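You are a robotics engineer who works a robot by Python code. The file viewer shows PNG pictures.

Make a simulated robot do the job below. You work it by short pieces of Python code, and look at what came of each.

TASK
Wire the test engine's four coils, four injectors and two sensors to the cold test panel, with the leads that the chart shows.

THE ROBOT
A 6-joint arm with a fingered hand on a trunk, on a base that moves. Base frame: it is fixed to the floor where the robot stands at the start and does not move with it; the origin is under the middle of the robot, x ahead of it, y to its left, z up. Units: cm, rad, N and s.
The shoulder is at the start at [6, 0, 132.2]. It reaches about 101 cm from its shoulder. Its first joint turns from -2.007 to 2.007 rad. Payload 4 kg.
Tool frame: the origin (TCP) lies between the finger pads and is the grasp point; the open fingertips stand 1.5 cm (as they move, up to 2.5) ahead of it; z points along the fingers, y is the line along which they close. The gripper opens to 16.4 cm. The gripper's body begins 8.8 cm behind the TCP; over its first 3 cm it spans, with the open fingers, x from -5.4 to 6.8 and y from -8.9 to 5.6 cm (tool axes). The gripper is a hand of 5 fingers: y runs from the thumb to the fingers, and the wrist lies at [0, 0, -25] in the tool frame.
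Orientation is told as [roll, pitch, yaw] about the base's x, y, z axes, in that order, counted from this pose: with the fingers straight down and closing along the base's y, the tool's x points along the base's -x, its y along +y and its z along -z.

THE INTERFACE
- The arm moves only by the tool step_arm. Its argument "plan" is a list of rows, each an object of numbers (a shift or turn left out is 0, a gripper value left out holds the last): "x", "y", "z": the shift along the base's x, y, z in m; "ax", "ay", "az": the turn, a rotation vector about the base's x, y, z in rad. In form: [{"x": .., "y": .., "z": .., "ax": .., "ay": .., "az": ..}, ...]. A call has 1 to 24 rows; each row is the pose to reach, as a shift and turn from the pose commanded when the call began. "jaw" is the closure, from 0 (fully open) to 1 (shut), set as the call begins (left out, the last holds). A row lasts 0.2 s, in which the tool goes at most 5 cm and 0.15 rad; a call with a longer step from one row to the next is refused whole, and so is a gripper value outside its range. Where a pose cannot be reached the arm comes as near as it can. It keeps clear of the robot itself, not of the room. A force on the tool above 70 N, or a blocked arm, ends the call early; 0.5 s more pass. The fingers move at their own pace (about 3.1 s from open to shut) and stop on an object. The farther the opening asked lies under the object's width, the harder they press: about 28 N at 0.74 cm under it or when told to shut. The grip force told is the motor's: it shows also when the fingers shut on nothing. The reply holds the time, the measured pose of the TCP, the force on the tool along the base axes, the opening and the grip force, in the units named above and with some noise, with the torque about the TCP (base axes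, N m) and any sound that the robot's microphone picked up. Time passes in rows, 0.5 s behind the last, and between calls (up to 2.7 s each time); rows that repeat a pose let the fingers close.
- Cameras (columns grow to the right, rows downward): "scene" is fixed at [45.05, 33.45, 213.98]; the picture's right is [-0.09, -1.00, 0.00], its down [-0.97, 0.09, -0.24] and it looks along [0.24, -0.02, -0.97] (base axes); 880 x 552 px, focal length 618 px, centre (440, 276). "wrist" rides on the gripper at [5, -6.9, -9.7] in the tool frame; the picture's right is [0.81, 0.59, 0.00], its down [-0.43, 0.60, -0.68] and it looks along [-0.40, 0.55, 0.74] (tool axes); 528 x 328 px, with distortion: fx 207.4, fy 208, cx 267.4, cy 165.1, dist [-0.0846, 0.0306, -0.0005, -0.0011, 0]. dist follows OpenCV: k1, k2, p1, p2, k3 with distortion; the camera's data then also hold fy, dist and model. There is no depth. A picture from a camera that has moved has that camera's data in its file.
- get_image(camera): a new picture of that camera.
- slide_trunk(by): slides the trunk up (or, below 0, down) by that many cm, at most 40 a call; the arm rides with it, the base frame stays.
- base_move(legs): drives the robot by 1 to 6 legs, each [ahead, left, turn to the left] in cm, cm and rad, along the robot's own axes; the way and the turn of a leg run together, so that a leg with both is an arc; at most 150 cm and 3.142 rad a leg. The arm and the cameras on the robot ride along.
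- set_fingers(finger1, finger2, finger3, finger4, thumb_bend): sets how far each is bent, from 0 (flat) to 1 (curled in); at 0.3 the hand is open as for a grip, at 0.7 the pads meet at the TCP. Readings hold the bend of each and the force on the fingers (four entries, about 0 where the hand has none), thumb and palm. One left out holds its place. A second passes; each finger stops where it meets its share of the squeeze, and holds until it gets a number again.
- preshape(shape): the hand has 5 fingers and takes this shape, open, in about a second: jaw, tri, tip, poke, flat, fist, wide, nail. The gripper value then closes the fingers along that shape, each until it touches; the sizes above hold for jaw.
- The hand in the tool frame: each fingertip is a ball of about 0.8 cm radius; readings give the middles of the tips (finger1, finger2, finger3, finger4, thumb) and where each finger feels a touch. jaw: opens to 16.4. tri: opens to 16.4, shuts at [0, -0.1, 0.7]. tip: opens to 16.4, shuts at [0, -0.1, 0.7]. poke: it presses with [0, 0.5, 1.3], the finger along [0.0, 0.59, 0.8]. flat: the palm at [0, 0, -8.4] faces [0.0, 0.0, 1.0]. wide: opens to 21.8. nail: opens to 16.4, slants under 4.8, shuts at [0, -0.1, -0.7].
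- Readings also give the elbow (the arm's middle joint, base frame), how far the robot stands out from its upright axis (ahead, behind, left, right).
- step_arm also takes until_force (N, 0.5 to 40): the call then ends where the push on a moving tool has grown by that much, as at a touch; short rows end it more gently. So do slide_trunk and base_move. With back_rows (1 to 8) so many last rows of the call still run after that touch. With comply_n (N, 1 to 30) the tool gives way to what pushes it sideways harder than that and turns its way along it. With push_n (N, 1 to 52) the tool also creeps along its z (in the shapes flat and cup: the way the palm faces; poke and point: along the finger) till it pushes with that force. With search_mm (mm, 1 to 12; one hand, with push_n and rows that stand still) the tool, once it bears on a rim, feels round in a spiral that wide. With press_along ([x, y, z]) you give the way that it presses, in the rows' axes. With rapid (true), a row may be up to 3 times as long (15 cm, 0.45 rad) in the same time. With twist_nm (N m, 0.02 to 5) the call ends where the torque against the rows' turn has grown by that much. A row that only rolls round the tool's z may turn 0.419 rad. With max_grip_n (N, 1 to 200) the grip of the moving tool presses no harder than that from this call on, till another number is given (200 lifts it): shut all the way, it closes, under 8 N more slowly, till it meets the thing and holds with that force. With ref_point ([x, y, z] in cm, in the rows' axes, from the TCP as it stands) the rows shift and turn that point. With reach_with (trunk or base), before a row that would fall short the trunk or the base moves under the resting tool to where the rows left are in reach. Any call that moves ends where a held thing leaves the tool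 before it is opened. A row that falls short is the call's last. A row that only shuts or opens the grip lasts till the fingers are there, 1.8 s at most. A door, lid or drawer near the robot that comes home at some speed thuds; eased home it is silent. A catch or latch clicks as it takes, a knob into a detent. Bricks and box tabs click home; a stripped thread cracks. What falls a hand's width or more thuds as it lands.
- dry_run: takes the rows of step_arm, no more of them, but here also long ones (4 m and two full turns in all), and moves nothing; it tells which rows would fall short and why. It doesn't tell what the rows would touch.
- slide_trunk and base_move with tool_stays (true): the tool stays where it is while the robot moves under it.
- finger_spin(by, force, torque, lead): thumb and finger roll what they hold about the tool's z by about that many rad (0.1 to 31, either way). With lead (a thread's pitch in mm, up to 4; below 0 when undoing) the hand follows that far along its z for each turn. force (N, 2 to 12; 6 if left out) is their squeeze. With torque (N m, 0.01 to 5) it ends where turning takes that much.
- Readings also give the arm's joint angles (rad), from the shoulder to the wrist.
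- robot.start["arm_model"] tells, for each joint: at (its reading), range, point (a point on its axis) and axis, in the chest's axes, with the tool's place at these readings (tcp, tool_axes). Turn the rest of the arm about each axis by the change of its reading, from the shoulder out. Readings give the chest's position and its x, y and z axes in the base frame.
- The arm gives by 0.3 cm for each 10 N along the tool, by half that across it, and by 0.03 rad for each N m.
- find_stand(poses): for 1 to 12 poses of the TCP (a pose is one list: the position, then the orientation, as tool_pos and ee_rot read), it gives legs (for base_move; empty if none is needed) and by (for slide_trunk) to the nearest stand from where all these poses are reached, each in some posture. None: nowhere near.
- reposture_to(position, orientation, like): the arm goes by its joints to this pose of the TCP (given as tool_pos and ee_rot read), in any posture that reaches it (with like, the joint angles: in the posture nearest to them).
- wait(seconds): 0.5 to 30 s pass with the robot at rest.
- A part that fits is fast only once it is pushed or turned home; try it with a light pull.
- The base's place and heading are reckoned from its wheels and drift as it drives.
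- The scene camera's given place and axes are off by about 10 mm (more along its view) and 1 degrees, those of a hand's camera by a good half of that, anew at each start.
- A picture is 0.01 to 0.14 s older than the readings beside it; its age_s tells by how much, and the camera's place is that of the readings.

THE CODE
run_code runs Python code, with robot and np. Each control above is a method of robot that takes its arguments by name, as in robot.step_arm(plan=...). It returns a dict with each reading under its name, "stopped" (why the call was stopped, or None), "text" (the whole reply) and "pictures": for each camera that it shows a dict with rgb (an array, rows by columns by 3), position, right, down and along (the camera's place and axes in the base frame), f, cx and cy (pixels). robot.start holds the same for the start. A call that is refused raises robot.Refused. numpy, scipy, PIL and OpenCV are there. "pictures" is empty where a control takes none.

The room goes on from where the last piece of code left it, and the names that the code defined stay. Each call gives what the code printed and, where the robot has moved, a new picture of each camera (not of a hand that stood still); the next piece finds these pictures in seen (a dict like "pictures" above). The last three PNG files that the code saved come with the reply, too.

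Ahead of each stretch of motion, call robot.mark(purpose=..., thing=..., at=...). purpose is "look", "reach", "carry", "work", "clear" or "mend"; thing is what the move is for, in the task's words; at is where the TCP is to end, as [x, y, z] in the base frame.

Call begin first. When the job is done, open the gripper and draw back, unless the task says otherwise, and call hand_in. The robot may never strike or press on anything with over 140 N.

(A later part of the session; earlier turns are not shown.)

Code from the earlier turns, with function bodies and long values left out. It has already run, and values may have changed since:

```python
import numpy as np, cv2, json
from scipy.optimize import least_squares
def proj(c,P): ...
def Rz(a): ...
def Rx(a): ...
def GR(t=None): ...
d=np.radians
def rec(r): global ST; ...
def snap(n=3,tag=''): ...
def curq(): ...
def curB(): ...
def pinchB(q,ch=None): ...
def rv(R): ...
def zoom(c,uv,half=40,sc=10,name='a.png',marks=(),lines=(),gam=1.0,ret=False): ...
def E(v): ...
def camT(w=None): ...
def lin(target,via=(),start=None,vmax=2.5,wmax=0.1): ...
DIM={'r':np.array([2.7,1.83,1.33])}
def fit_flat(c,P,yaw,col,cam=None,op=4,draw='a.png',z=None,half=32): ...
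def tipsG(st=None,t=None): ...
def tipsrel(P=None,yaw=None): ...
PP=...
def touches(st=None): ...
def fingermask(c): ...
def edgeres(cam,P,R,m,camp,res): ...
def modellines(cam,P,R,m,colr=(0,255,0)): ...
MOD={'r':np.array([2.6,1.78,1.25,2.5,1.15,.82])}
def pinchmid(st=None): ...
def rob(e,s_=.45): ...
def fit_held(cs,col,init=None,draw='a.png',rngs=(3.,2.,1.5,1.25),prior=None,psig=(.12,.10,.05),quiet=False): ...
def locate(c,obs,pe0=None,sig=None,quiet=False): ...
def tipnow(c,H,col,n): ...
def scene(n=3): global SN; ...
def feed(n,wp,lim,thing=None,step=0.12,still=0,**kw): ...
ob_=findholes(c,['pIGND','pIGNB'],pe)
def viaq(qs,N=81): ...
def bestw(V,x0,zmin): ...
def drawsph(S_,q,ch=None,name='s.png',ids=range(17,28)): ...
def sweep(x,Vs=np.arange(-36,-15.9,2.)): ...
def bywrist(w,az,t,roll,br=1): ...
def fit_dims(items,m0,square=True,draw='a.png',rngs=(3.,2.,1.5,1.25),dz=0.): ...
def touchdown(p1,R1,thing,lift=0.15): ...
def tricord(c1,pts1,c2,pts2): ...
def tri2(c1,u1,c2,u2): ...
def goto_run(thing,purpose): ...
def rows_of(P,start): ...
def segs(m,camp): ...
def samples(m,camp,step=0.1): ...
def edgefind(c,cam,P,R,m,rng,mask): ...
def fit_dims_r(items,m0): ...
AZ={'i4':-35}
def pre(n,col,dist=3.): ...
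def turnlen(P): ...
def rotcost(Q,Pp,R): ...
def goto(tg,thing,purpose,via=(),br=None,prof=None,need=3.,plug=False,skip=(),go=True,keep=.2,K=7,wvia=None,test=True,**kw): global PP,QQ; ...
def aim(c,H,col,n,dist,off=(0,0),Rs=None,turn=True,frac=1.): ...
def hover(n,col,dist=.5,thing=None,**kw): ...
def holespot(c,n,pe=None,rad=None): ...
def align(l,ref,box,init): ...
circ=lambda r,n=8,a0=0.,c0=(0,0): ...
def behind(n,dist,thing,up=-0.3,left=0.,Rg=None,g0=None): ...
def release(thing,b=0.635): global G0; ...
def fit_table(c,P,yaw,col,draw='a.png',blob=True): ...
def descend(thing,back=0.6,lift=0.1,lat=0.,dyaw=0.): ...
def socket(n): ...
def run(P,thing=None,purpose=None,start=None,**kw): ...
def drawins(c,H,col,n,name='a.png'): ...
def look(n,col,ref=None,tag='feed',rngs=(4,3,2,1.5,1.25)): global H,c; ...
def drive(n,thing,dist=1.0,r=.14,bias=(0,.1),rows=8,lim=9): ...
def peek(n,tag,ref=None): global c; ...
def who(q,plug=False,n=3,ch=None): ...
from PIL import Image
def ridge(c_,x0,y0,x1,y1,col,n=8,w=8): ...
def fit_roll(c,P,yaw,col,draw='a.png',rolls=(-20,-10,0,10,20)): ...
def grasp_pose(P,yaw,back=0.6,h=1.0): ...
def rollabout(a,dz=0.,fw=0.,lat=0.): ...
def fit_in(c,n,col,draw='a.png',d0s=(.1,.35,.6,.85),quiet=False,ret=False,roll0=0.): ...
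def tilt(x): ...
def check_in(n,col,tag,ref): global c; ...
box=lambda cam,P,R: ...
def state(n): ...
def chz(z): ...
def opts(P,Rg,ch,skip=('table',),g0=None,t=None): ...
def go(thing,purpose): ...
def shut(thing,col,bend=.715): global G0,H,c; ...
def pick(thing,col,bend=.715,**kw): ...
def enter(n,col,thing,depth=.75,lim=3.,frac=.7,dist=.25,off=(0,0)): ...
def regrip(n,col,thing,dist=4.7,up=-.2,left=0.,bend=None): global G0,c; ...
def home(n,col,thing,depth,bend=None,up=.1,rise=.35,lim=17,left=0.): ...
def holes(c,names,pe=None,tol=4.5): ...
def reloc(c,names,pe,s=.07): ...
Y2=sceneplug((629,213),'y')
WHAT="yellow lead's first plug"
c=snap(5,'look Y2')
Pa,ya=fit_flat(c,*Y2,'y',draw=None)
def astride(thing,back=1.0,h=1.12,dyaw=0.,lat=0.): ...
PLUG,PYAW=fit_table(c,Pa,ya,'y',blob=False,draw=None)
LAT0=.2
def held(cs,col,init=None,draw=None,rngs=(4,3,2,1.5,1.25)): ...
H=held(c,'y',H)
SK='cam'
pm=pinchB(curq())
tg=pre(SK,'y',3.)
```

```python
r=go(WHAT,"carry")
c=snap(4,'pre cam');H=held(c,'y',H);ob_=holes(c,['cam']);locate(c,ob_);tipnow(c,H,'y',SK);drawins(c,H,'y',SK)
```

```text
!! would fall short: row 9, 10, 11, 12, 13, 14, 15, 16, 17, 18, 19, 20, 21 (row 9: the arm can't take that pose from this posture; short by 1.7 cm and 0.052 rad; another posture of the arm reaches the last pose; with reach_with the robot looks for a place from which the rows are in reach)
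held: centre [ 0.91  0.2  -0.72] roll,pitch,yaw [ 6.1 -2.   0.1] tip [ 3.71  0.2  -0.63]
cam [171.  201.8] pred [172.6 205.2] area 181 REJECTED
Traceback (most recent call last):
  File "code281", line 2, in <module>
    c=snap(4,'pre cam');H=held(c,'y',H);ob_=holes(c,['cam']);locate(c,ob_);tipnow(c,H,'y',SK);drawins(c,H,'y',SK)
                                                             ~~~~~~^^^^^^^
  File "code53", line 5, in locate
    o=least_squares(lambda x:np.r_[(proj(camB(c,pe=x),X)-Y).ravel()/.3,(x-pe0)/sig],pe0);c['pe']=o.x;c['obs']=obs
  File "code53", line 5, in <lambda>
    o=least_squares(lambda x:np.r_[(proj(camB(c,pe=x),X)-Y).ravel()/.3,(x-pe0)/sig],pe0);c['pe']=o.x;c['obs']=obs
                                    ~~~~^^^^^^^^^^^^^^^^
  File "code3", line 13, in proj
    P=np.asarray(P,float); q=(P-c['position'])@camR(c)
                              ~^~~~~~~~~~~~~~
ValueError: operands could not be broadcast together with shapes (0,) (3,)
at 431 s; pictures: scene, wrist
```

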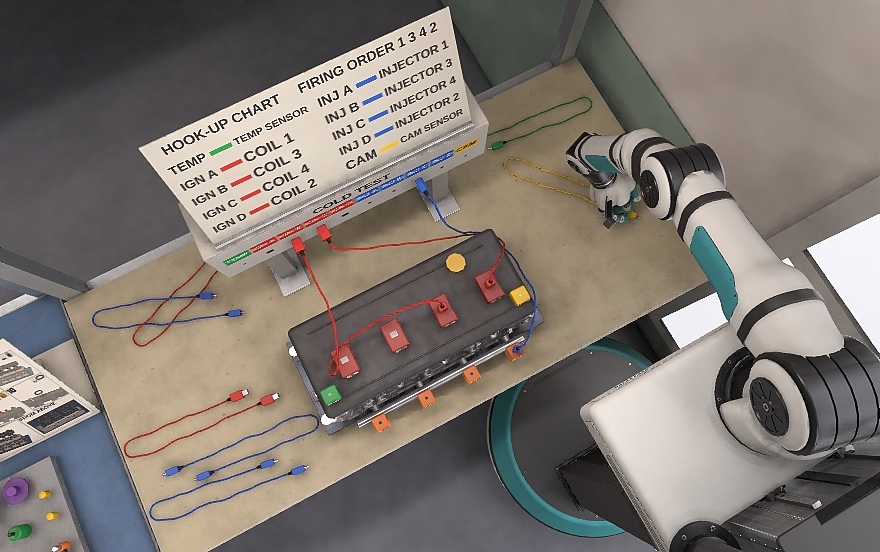

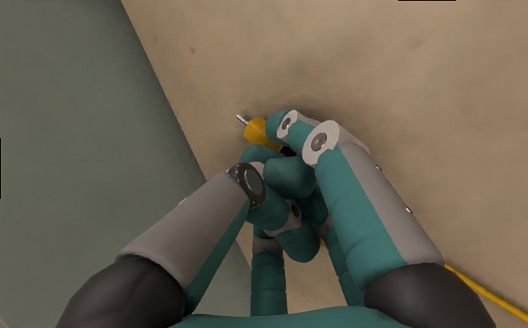

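```python
rotcost0=rotcost if 'rotcost0' not in globals() else rotcost0
def rotcost(Q,Pp,R):
    a=rotcost0(Q,Pp,R);a=a.reshape(Q.shape[:-2]+(-1,));j6=.5*(Q[...,1:,4]+Q[...,:-1,4])
    return np.concatenate([a,np.diff(Q[...,3],axis=-1)*np.exp(-(j6/.3)**2)*SING],-1)
SING=150.
goto(tg,WHAT,"carry",via=[pm+[.5,.8,6],(76,-42,98),(72,-26,111),(69.5,-14,109.5)],br=1,keep=.4,prof=[(.1,.01),(.88,.98)],plug=True,K=9,vmax=4.,wmax=.13,need=3.,go=False)
print(QQ[::10].round(2),len(PP))
```

```text
min clear 0.22 at 0 (sphere 4), margin 0.14, min|j6| 0.00, rows 22
[78, -50, 75]:0.2 [79, -49, 82]:3.3 [77, -46, 90]:10.0 [75, -42, 97]:13.9 [76, -37, 104]:11.0 [75, -28, 108]:9.0 [71, -20, 111]:8.4 [70, -14, 109]:5.2 [69, -12, 103]:3.2
[ 0.28  1.87  0.82 -0.64  0.96  0.17] -> [-1.02  1.06  2.15  1.77 -0.91  0.72] turn [2.34, 2.05]
23 rows; every row is in reach
[[ 0.28  1.87  0.82 -0.64  0.96  0.17]
 [ 0.41  1.49  1.32 -0.36  0.58  0.07]
 [ 0.48  1.17  1.84 -0.24  0.06  0.1 ]
 [ 0.46  0.96  2.27 -0.12 -0.45  0.18]
 [ 0.08  0.81  2.42  0.56 -0.6   0.11]
 [-0.36  0.73  2.42  1.3  -0.68  0.03]
 [-0.7   0.7   2.41  1.68 -0.77  0.15]
 [-0.93  0.81  2.32  1.8  -0.84  0.41]
 [-1.02  1.06  2.15  1.77 -0.91  0.72]] 23
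at 431 s; pictures: scene, wrist
```

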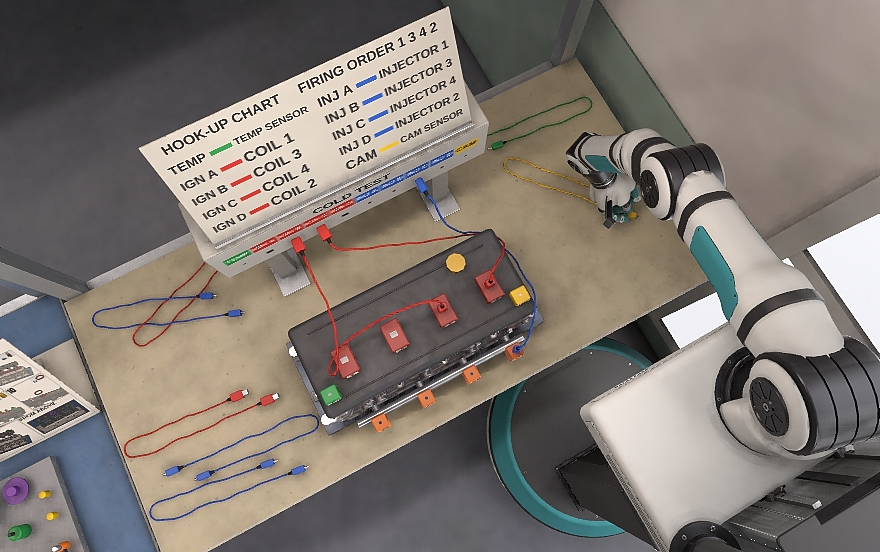

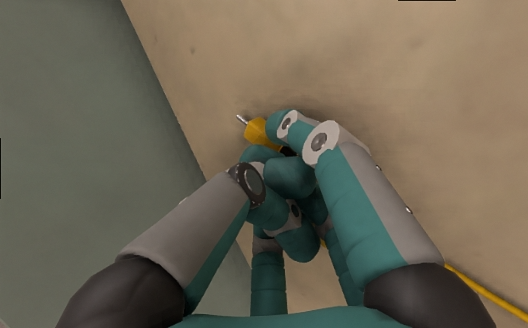

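```python
def prelook(n,col,refs=None,tag='pre'):
    global c,H
    c=snap(4,tag+' '+n);H=held(c,col,H,draw='b.png');ob_=holes(c,refs or [n],tol=6)
    if ob_: locate(c,ob_)
    else: c['pe']=np.zeros(6)
    tipnow(c,H,col,n);drawins(c,H,col,n)
r=go(WHAT,"carry")
if r: prelook(SK,'y')
```

```text
at [-1.02  1.06  2.15  1.77 -0.9   0.72] off [-0.08  0.03 -0.07] fingers 5.3 5.3 []
held: centre [ 0.97  0.2  -0.62] roll,pitch,yaw [ 5.1 -9.6  0.3] tip [ 3.73  0.2  -0.15]
cam [210.1  95.4] pred [210.9  95.7] area 20 
pose error [ 0.02 -0.04  0.05] [-0.01 -0.   -0.  ] res [0. 0.]
tip in socket frame (along,left,up) [-2.93  0.05  0.52] roll,pitch,yaw [ 5.5 -9.8  0.5]
at 436 s; pictures: scene, wrist, b.png, a.png
```

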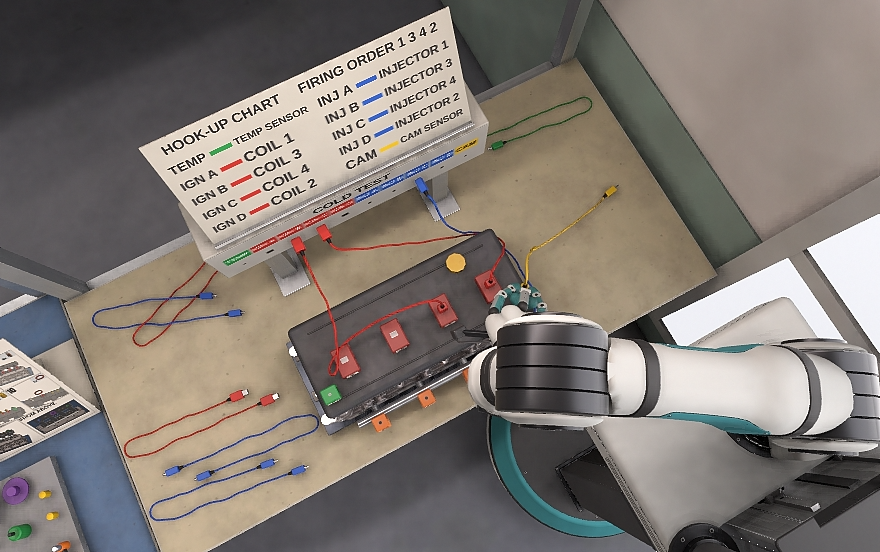

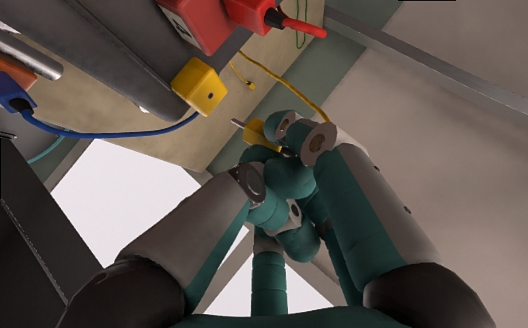

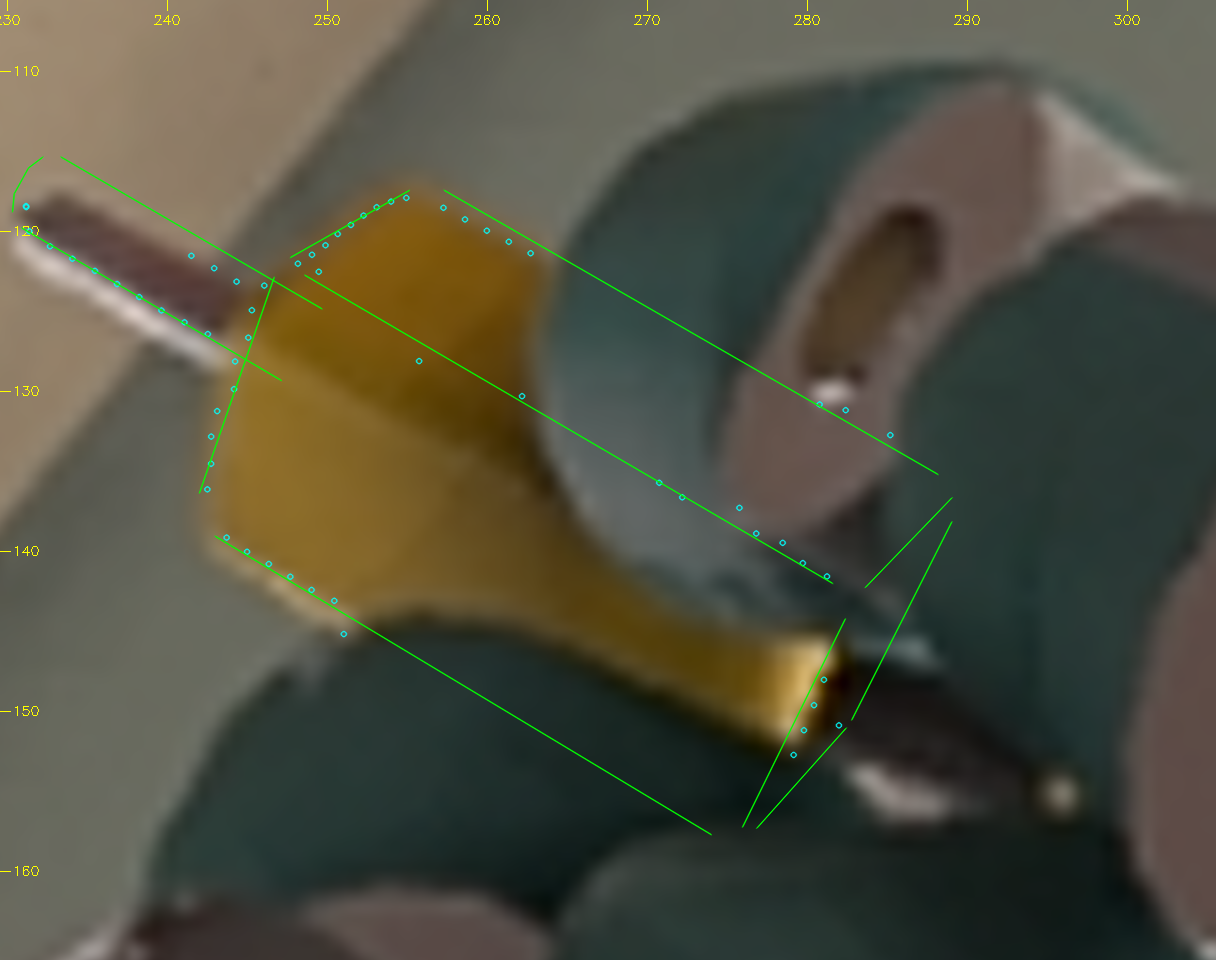

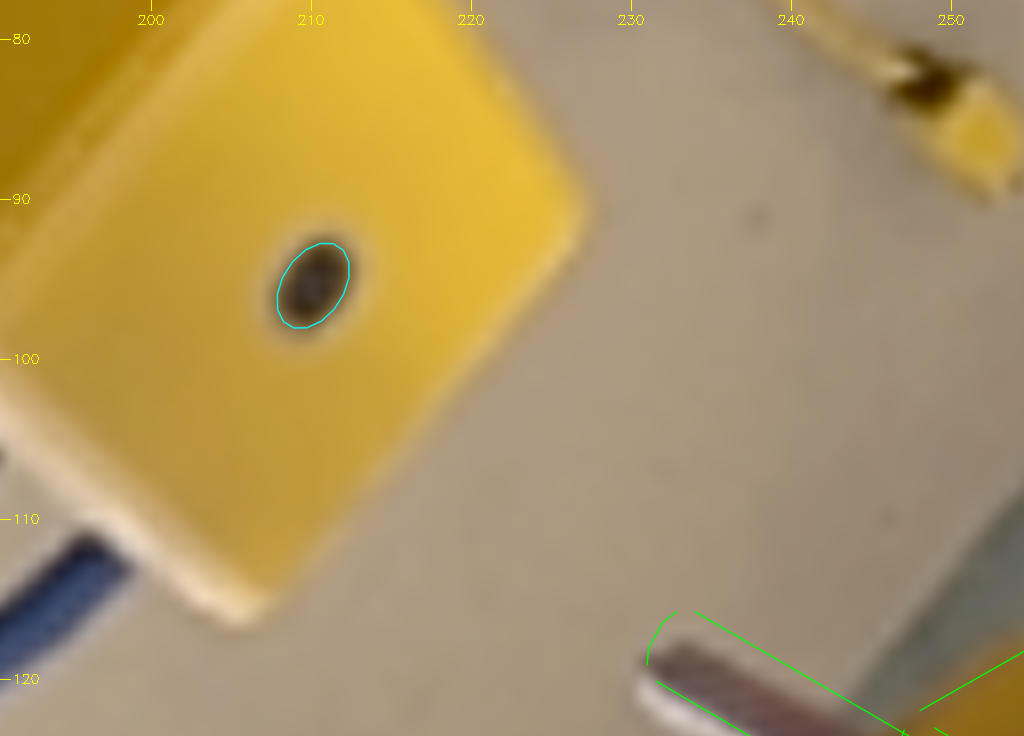

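```python
def held(cs,col,init=None,draw=None,rolls=None,rngs=(3,2,1.5,1.25),ysig=.02):
    cs=cs if isinstance(cs,list) else [cs];ct=camT();cp=ct['position'];Gr=GR();mid=np.mean([pinchmid(c_['st']) for c_ in cs],0);m=MOD[col];mk_=[fingermask(c_) for c_ in cs]
    PRx=lambda x:(mid+Gr@x[:3],Gr@E([0,x[4],x[5]])@Rx(x[3]))
    def pri(x):
        Pp,Rp=PRx(x);return np.r_[((mid-Pp)@Gr[:,1])/.05,x[3]/(.12 if col=='r' else .4),x[4]/.25,x[5]/ysig]*.7
    if init is None: base=[np.array([a,0,-.3,0,0,0.]) for a in(.4,.85)]
    else:
        k=((mid-cp)@Gr[:,1])/((init[0]-cp)@Gr[:,1]);a=Gr.T@init[1];base=[np.r_[Gr.T@(cp+(init[0]-cp)*k-mid),np.arctan2(a[2,1],a[2,2]),-np.arcsin(a[2,0]),0]]
    rolls=rolls or((0,) if col=='r' else(0,-14,14,-28,28));out=[]
    for b in base:
      for dr in rolls:
        for dp in(0,-6,6):
            x=b+[0,0,0,d(dr),d(dp),0]
            for rng in rngs:
                F=[edgefind(c_,ct,*PRx(x),m,rng,k_) for c_,k_ in zip(cs,mk_)]
                x=least_squares(lambda x:np.concatenate([rob(edgeres(ct,*PRx(x),m,*F_))/np.sqrt(len(cs)) for F_ in F]+[pri(x)]),x,max_nfev=8).x
            e=np.concatenate([edgeres(ct,*PRx(x),m,*F_) for F_ in F]);w=np.concatenate([[r_[4] for r_ in F_[1]] for F_ in F])
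            out.append(((w*np.exp(-(e/w/.6)**2)).sum()/len(cs),x,F))
    sc,x,F=max(out,key=lambda t:t[0]);Pp,Rp=PRx(x)
    if draw: zoom(cs[-1],(262,134),(38,28),15,draw,gam=.7,marks=[r_[2] for r_ in F[-1][1]],lines=modellines(ct,Pp,Rp,m))
    k=((mid-cp)@Gr[:,1]+LAT0)/((Pp-cp)@Gr[:,1]);Pp=cp+(Pp-cp)*k
    print('held: centre',((Pp-mid)@Gr).round(2),'roll,pitch,yaw',np.degrees(x[3:]).round(1),'tip',((Pp+Rp[:,0]*m[3]-mid)@Gr).round(2),'score %.0f'%sc);return Pp,Rp
import time;t0=time.time();H=held(c,'y',H,draw='b.png');print(time.time()-t0);tipnow(c,H,'y',SK);print(touches(ST),tipsG()[1][[0,2]].round(2))
```

```text
held: centre [ 1.11  0.2  -0.73] roll,pitch,yaw [ 13.5 -20.   -0.1] tip [3.74 0.2  0.23] score 33
10.691771507263184
tip in socket frame (along,left,up) [-2.92  0.04  0.9 ] roll,pitch,yaw [ 13.7 -20.2   2.4]
[[0.71, -0.2, 0.99], None, [-0.4, 0.7, 1.0], None, None] [[ 0.02 -1.21  0.09]
 [-0.02  1.21 -0.09]]
at 436 s; pictures: b.png
```

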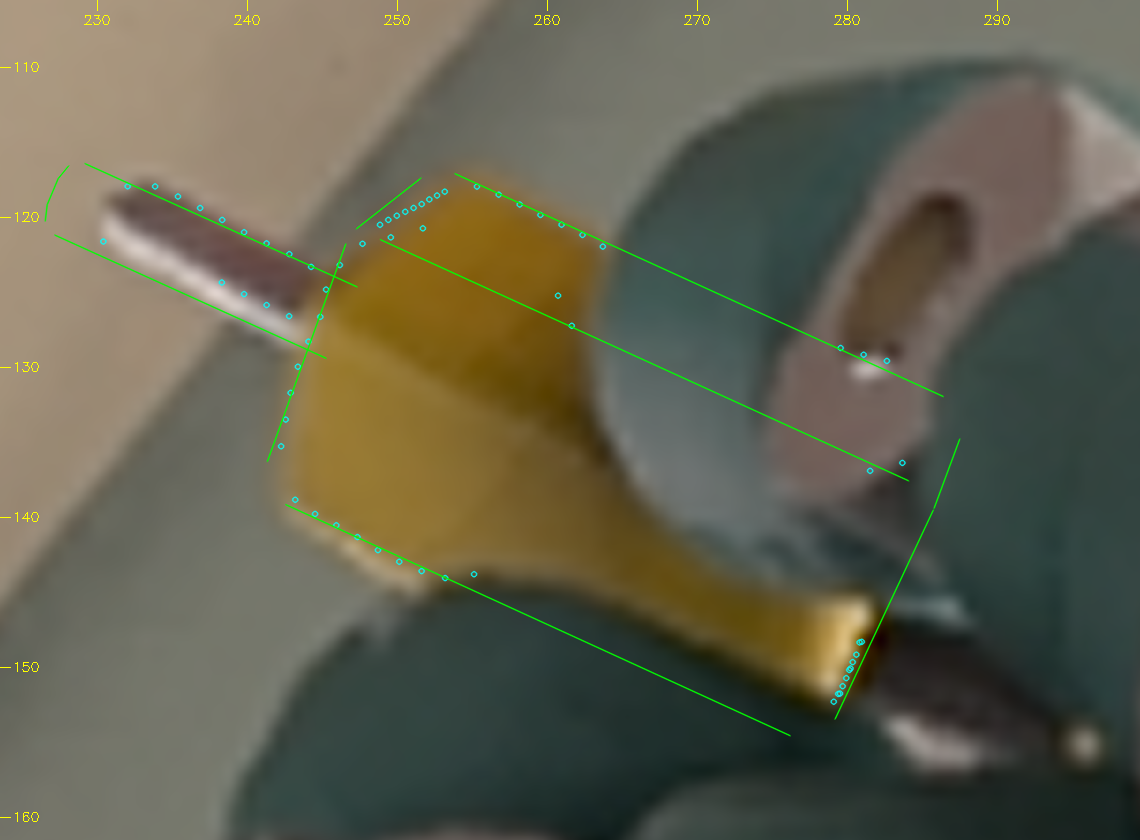

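```python
def held_pts(c,col,pts,draw='b.png',ysig=.02):
    """pts: tip, A (front bottom right), B (front top right), C (front top left), R (rear top right)"""
    ct=camT();cp=ct['position'];Gr=GR();mid=pinchmid(c['st']);m=MOD[col];L,W,Hh=m[0]/2-.04,m[1]/2-.04,m[2]/2-.04
    X={'tip':[m[3]-.05,0,0],'A':[L,-W,-Hh],'B':[L,-W,Hh],'C':[L,W,Hh],'R':[-L,-W,Hh]};Xs=np.array([X[k] for k in pts]);Y=np.array(list(pts.values()),float);w=np.array([2.5 if k=='tip' else 1. for k in pts])[:,None]
    PRx=lambda x:(mid+Gr@x[:3],Gr@E([0,x[4],x[5]])@Rx(x[3]))
    o=least_squares(lambda x:np.r_[((proj(ct,PRx(x)[0]+Xs@PRx(x)[1].T)-Y)*w).ravel()/.6,x[1]/.05,x[5]/ysig],[.8,0,-.3,0,0,0.]);x=o.x;Pp,Rp=PRx(x)
    if draw: zoom(c,(262,134),(38,28),15,draw,gam=.7,marks=Y,lines=modellines(ct,Pp,Rp,m))
    k=((mid-cp)@Gr[:,1]+LAT0)/((Pp-cp)@Gr[:,1]);Pp=cp+(Pp-cp)*k
    print('held: centre',((Pp-mid)@Gr).round(2),'roll,pitch,yaw',np.degrees(x[3:]).round(1),'tip',((Pp+Rp[:,0]*m[3]-mid)@Gr).round(2),'res',(o.fun[:-2]*.6).round(1));return Pp,Rp
H=held_pts(c,'y',{'tip':(231.7,119.7),'A':(255,117.4),'B':(244.8,126.5),'C':(242.6,139.8),'R':(281,146)});tipnow(c,H,'y',SK)
```

```text
held: centre [ 0.89  0.2  -0.53] roll,pitch,yaw [-9.2 -9.5  1.9] tip [ 3.65  0.29 -0.07] res [-0.  -0.3  0.1 -0.4 -0.  -0.3 -0.3  0.9  0.4  0.4]
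tip in socket frame (along,left,up) [-3.    0.14  0.61] roll,pitch,yaw [-8.8 -9.9  1.3]
at 436 s; pictures: b.png
```

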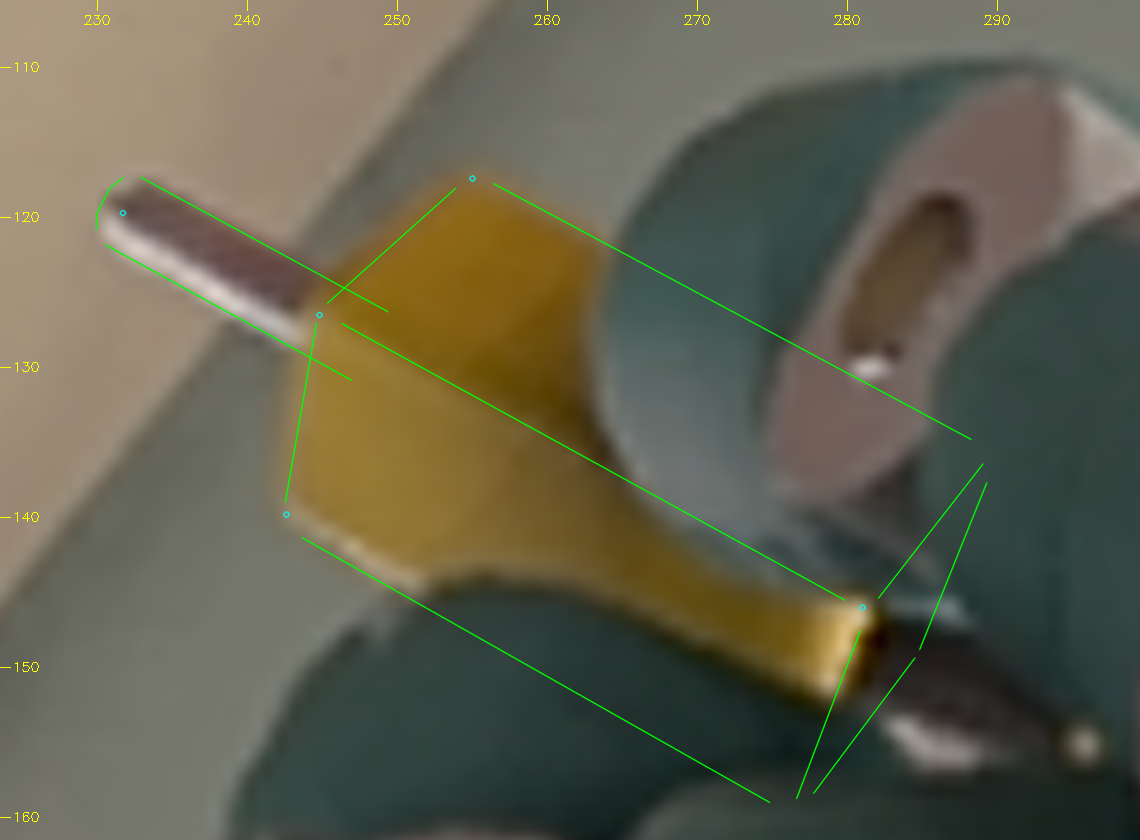

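```python
r=hover(SK,'y',dist=.45,thing=WHAT);print(r['finger forces'][0:3:2],curq().round(2))
pe=c['pe'];c=snap(4,'hover cam');reloc(c,['cam'],pe);tipnow(c,H,'y',SK);drawins(c,H,'y',SK)
```

```text
[5.3, 5.4] [-1.09  1.25  2.01  1.81 -1.06  0.8 ]
cam [224.9 118.2] pred [225.4 117.5] area 17 
tip in socket frame (along,left,up) [-0.53 -0.14 -0.04] roll,pitch,yaw [-8.8  0.2 -0.3]
at 438 s; pictures: scene, wrist, a.png
```

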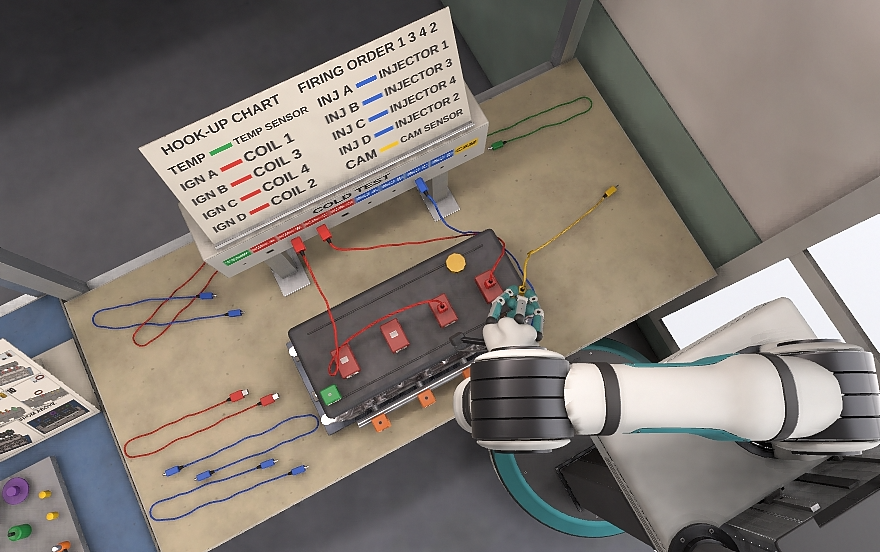

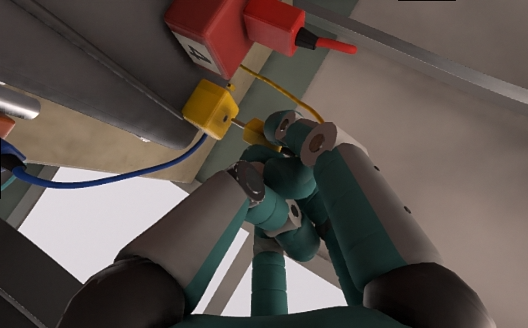

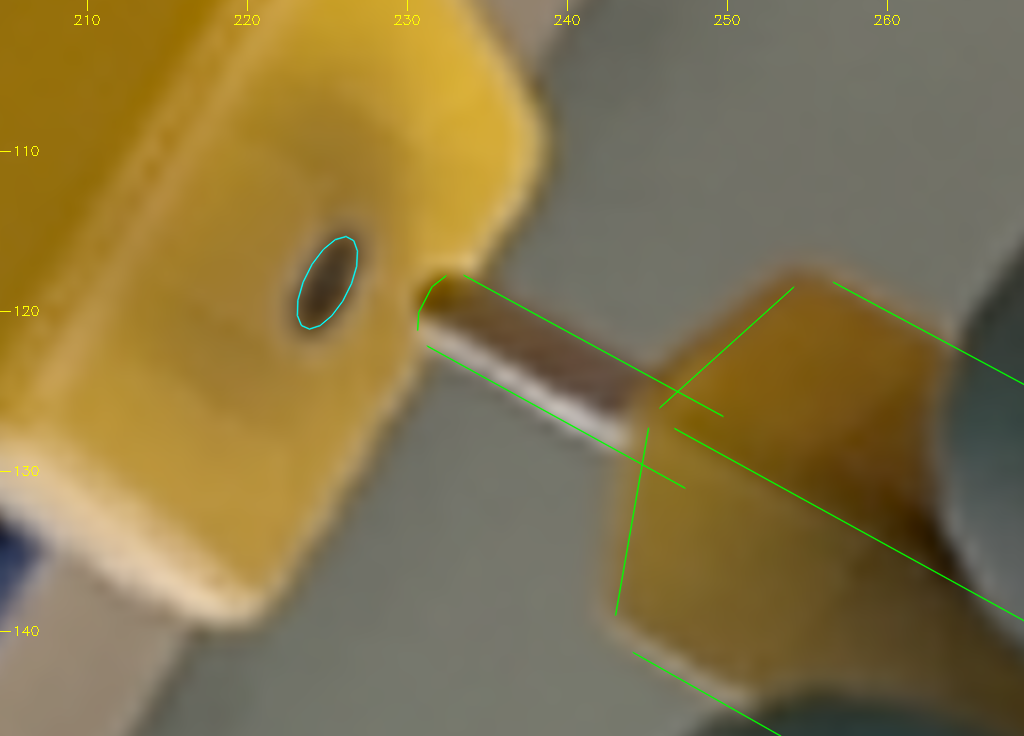

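```python
import inspect
pe=c['pe'].copy();c=snap(4,'hover cam');reloc(c,[SK],pe);tipnow(c,H,'y',SK);drawins(c,H,'y',SK);Image.fromarray(c['rgb']).resize((1056,656)).save('b.png');print(ST['finger forces'])
```

```text
cam [224.9 118.2] pred [225.  118.2] area 17 
tip in socket frame (along,left,up) [-0.53 -0.14 -0.05] roll,pitch,yaw [-8.8  0.2 -0.3]
[5.3, 0.0, 5.4, 0.0, 0.0, 0.0]
at 438 s; pictures: a.png, b.png
```

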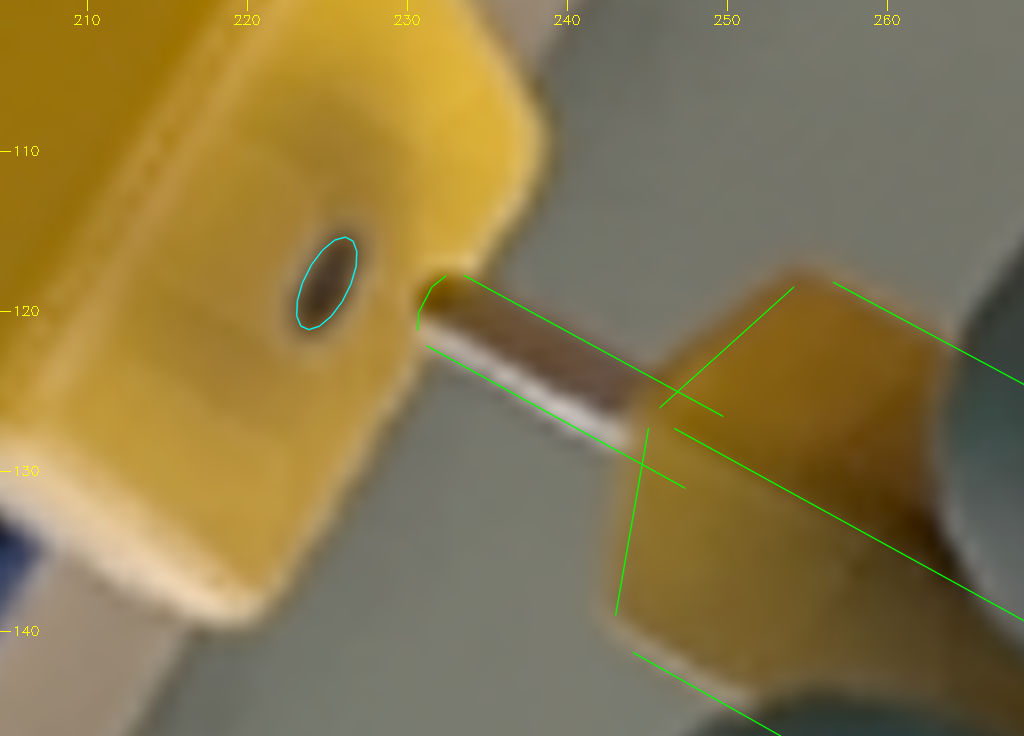

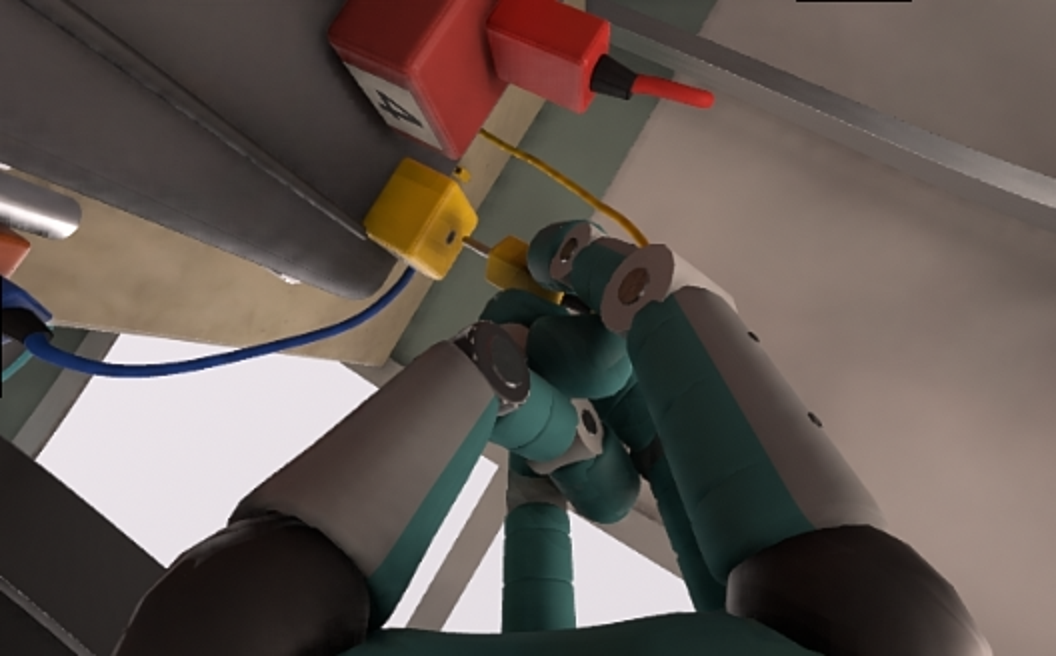

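```python
enter(SK,'y',"yellow plug into cam sensor",depth=1.0,lim=3.5)
pe=c['pe'].copy();c=snap(3,'in cam');c['pe']=pe;tipnow(c,H,'y',SK);drawins(c,H,'y',SK)
```

```text
to target [ 0.81 -0.05  0.06] force [ 0.5 -0.4 -0. ] fingers [5.2, 5.1] stopped in row 10: the force on the tool
tip in socket frame (along,left,up) [ 0.53 -0.03  0.02] roll,pitch,yaw [-8.7  0.2 -0.3]
at 440 s; pictures: scene, wrist, a.png
```

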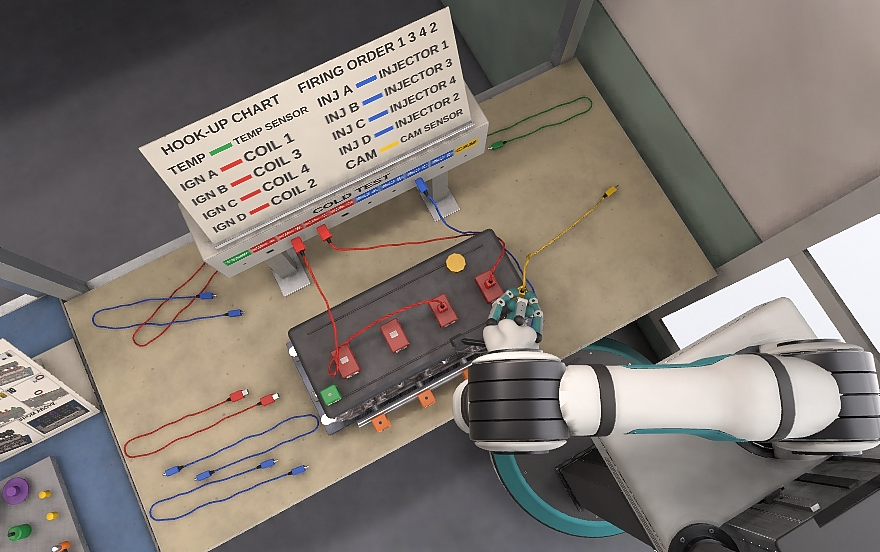

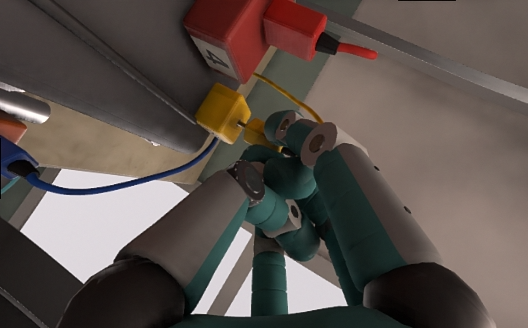

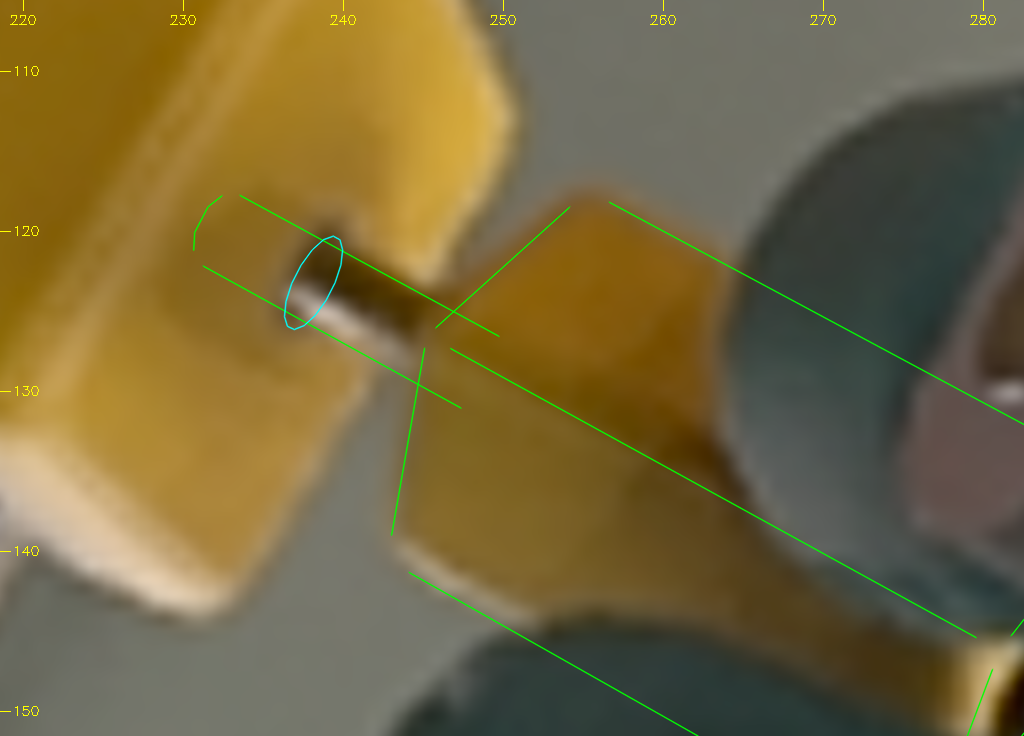

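```python
r=feed(SK,[(.3,0,0),(1.15,0,.02)],5.5,"yellow plug into cam sensor")
pe=c['pe'].copy();c=snap(3,'in cam');c['pe']=pe;tipnow(c,H,'y',SK);drawins(c,H,'y',SK)
```

```text
moved [0.37 0.05 0.13] force [-3.4  0.9 -0.1] fingers 5.3 5.5 ['stopped in row 9: the force on the tool changed by as much as was asked; the commanded pos']
tip in socket frame (along,left,up) [0.94 0.01 0.14] roll,pitch,yaw [-8.7  0.3 -0.3]
at 442 s; pictures: scene, wrist, a.png
```

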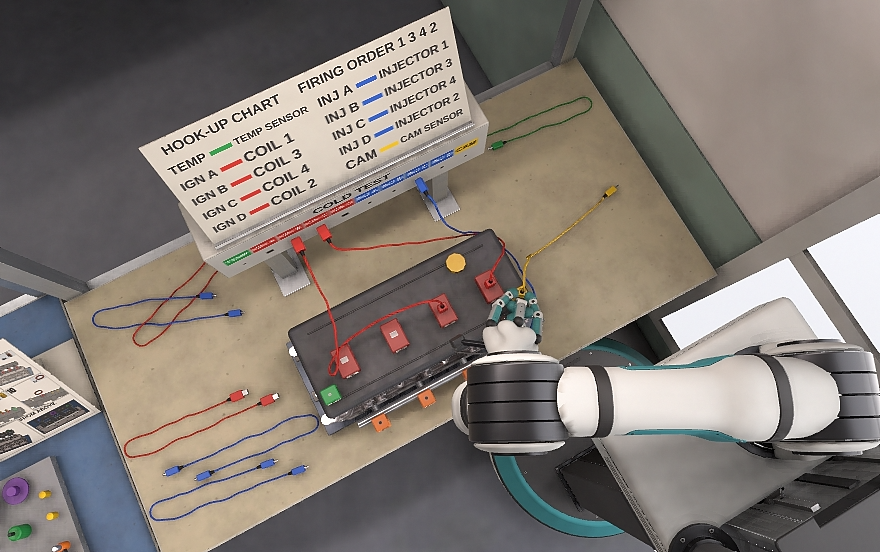

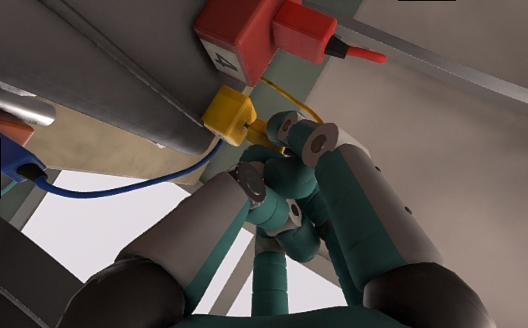

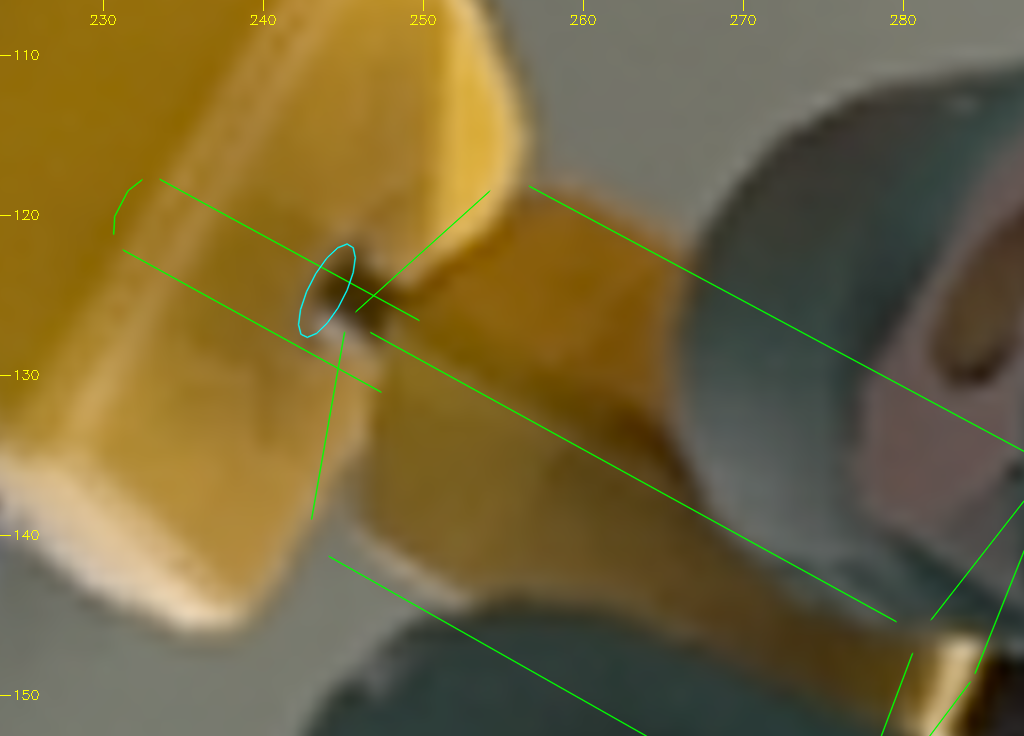

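```python
q=regrip(SK,'y',"yellow plug into cam sensor",dist=4.75,up=-.02,left=-.1)
```

```text
tips f1,f3,f2 (along,left,up) [[-4.6, -2.0, -0.04], [-4.68, 2.2, 0.0], [-4.32, 0.1, 2.34]]
at 446 s; pictures: scene, wrist
```

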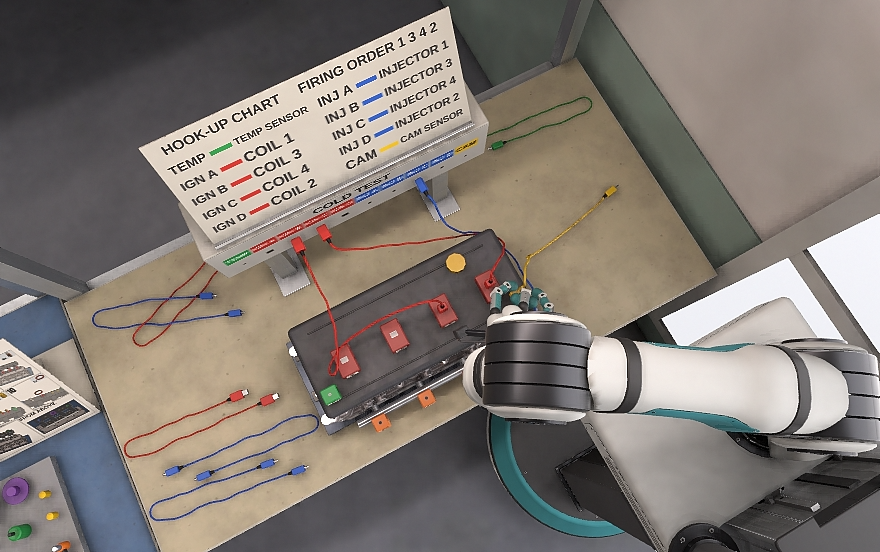

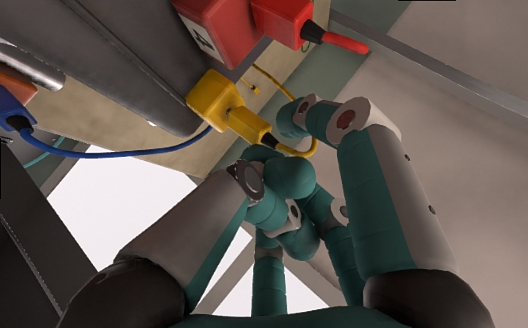

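```python
x=fit_in(c,SK,'y',d0s=(.5,.75,1.0));zoom(c,(260,130),(60,40),8,'b.png',gam=.7)
```

```text
behind cam depth 0.81 roll,pitch,yaw [-9.   0.4  0.4] off [-0.01 -0.03] pinch on plug [-2.64  0.12 -0.02] score 54
at 446 s; pictures: a.png, b.png
```

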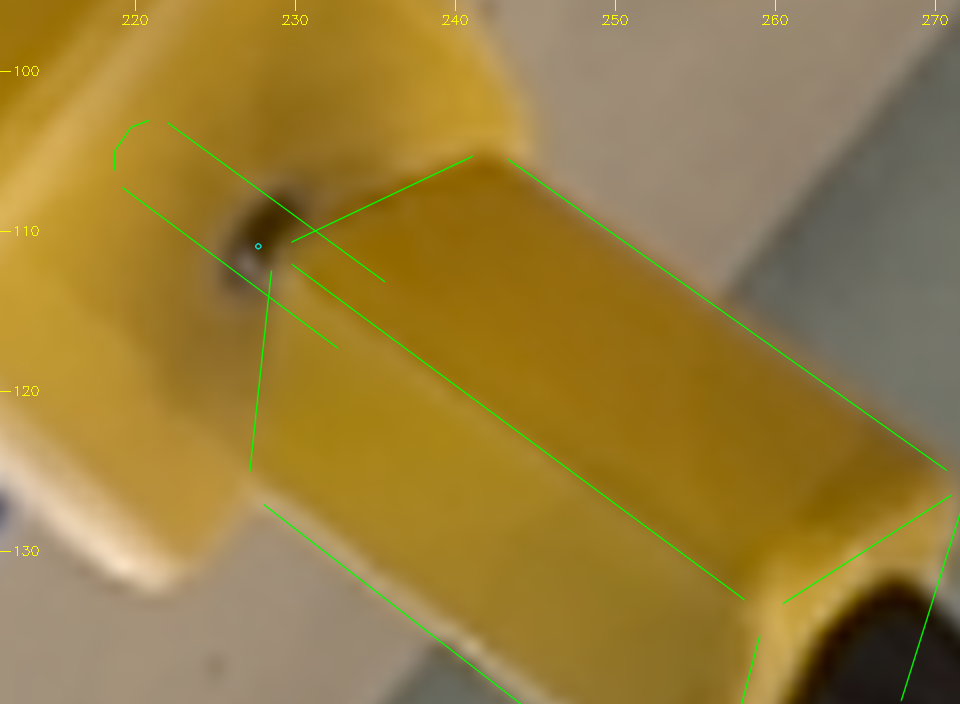

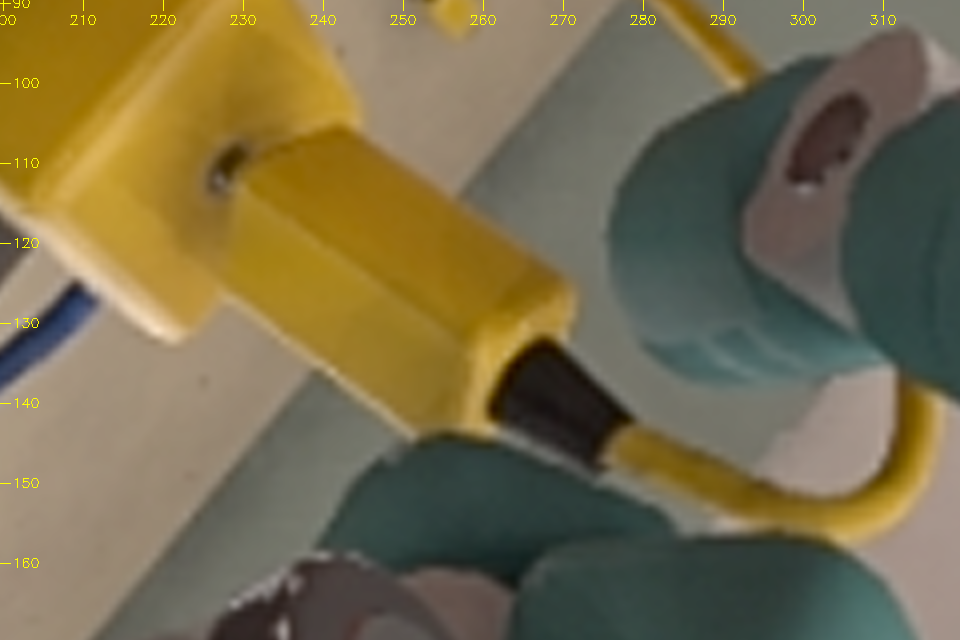

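```python
ok=home(SK,'y',"yellow plug into cam sensor",0.81,up=.3,left=-.1);print(ok)
pe=c['pe'].copy();c=snap(3,'home cam');c['pe']=pe;zoom(c,(260,130),(60,40),8,'b.png',gam=.7)
```

```text
tips f1,f3,f2 (along,left,up) [[-4.29, -0.92, 0.27], [-4.27, 0.86, 0.26], [-4.35, -0.08, 2.37]]
[3.5, 2.8]
gap 0.19 rest 0.60 -0.05 0.02
moved [ 0.82 -0.15  0.46] force [-5.1  0.5  1.2] fingers 2.4 5.4 ['heard: snap', 'stopped in row 14: the force on the tool changed by as much as was asked; the commanded po']
True
at 451 s; pictures: scene, wrist, b.png
```

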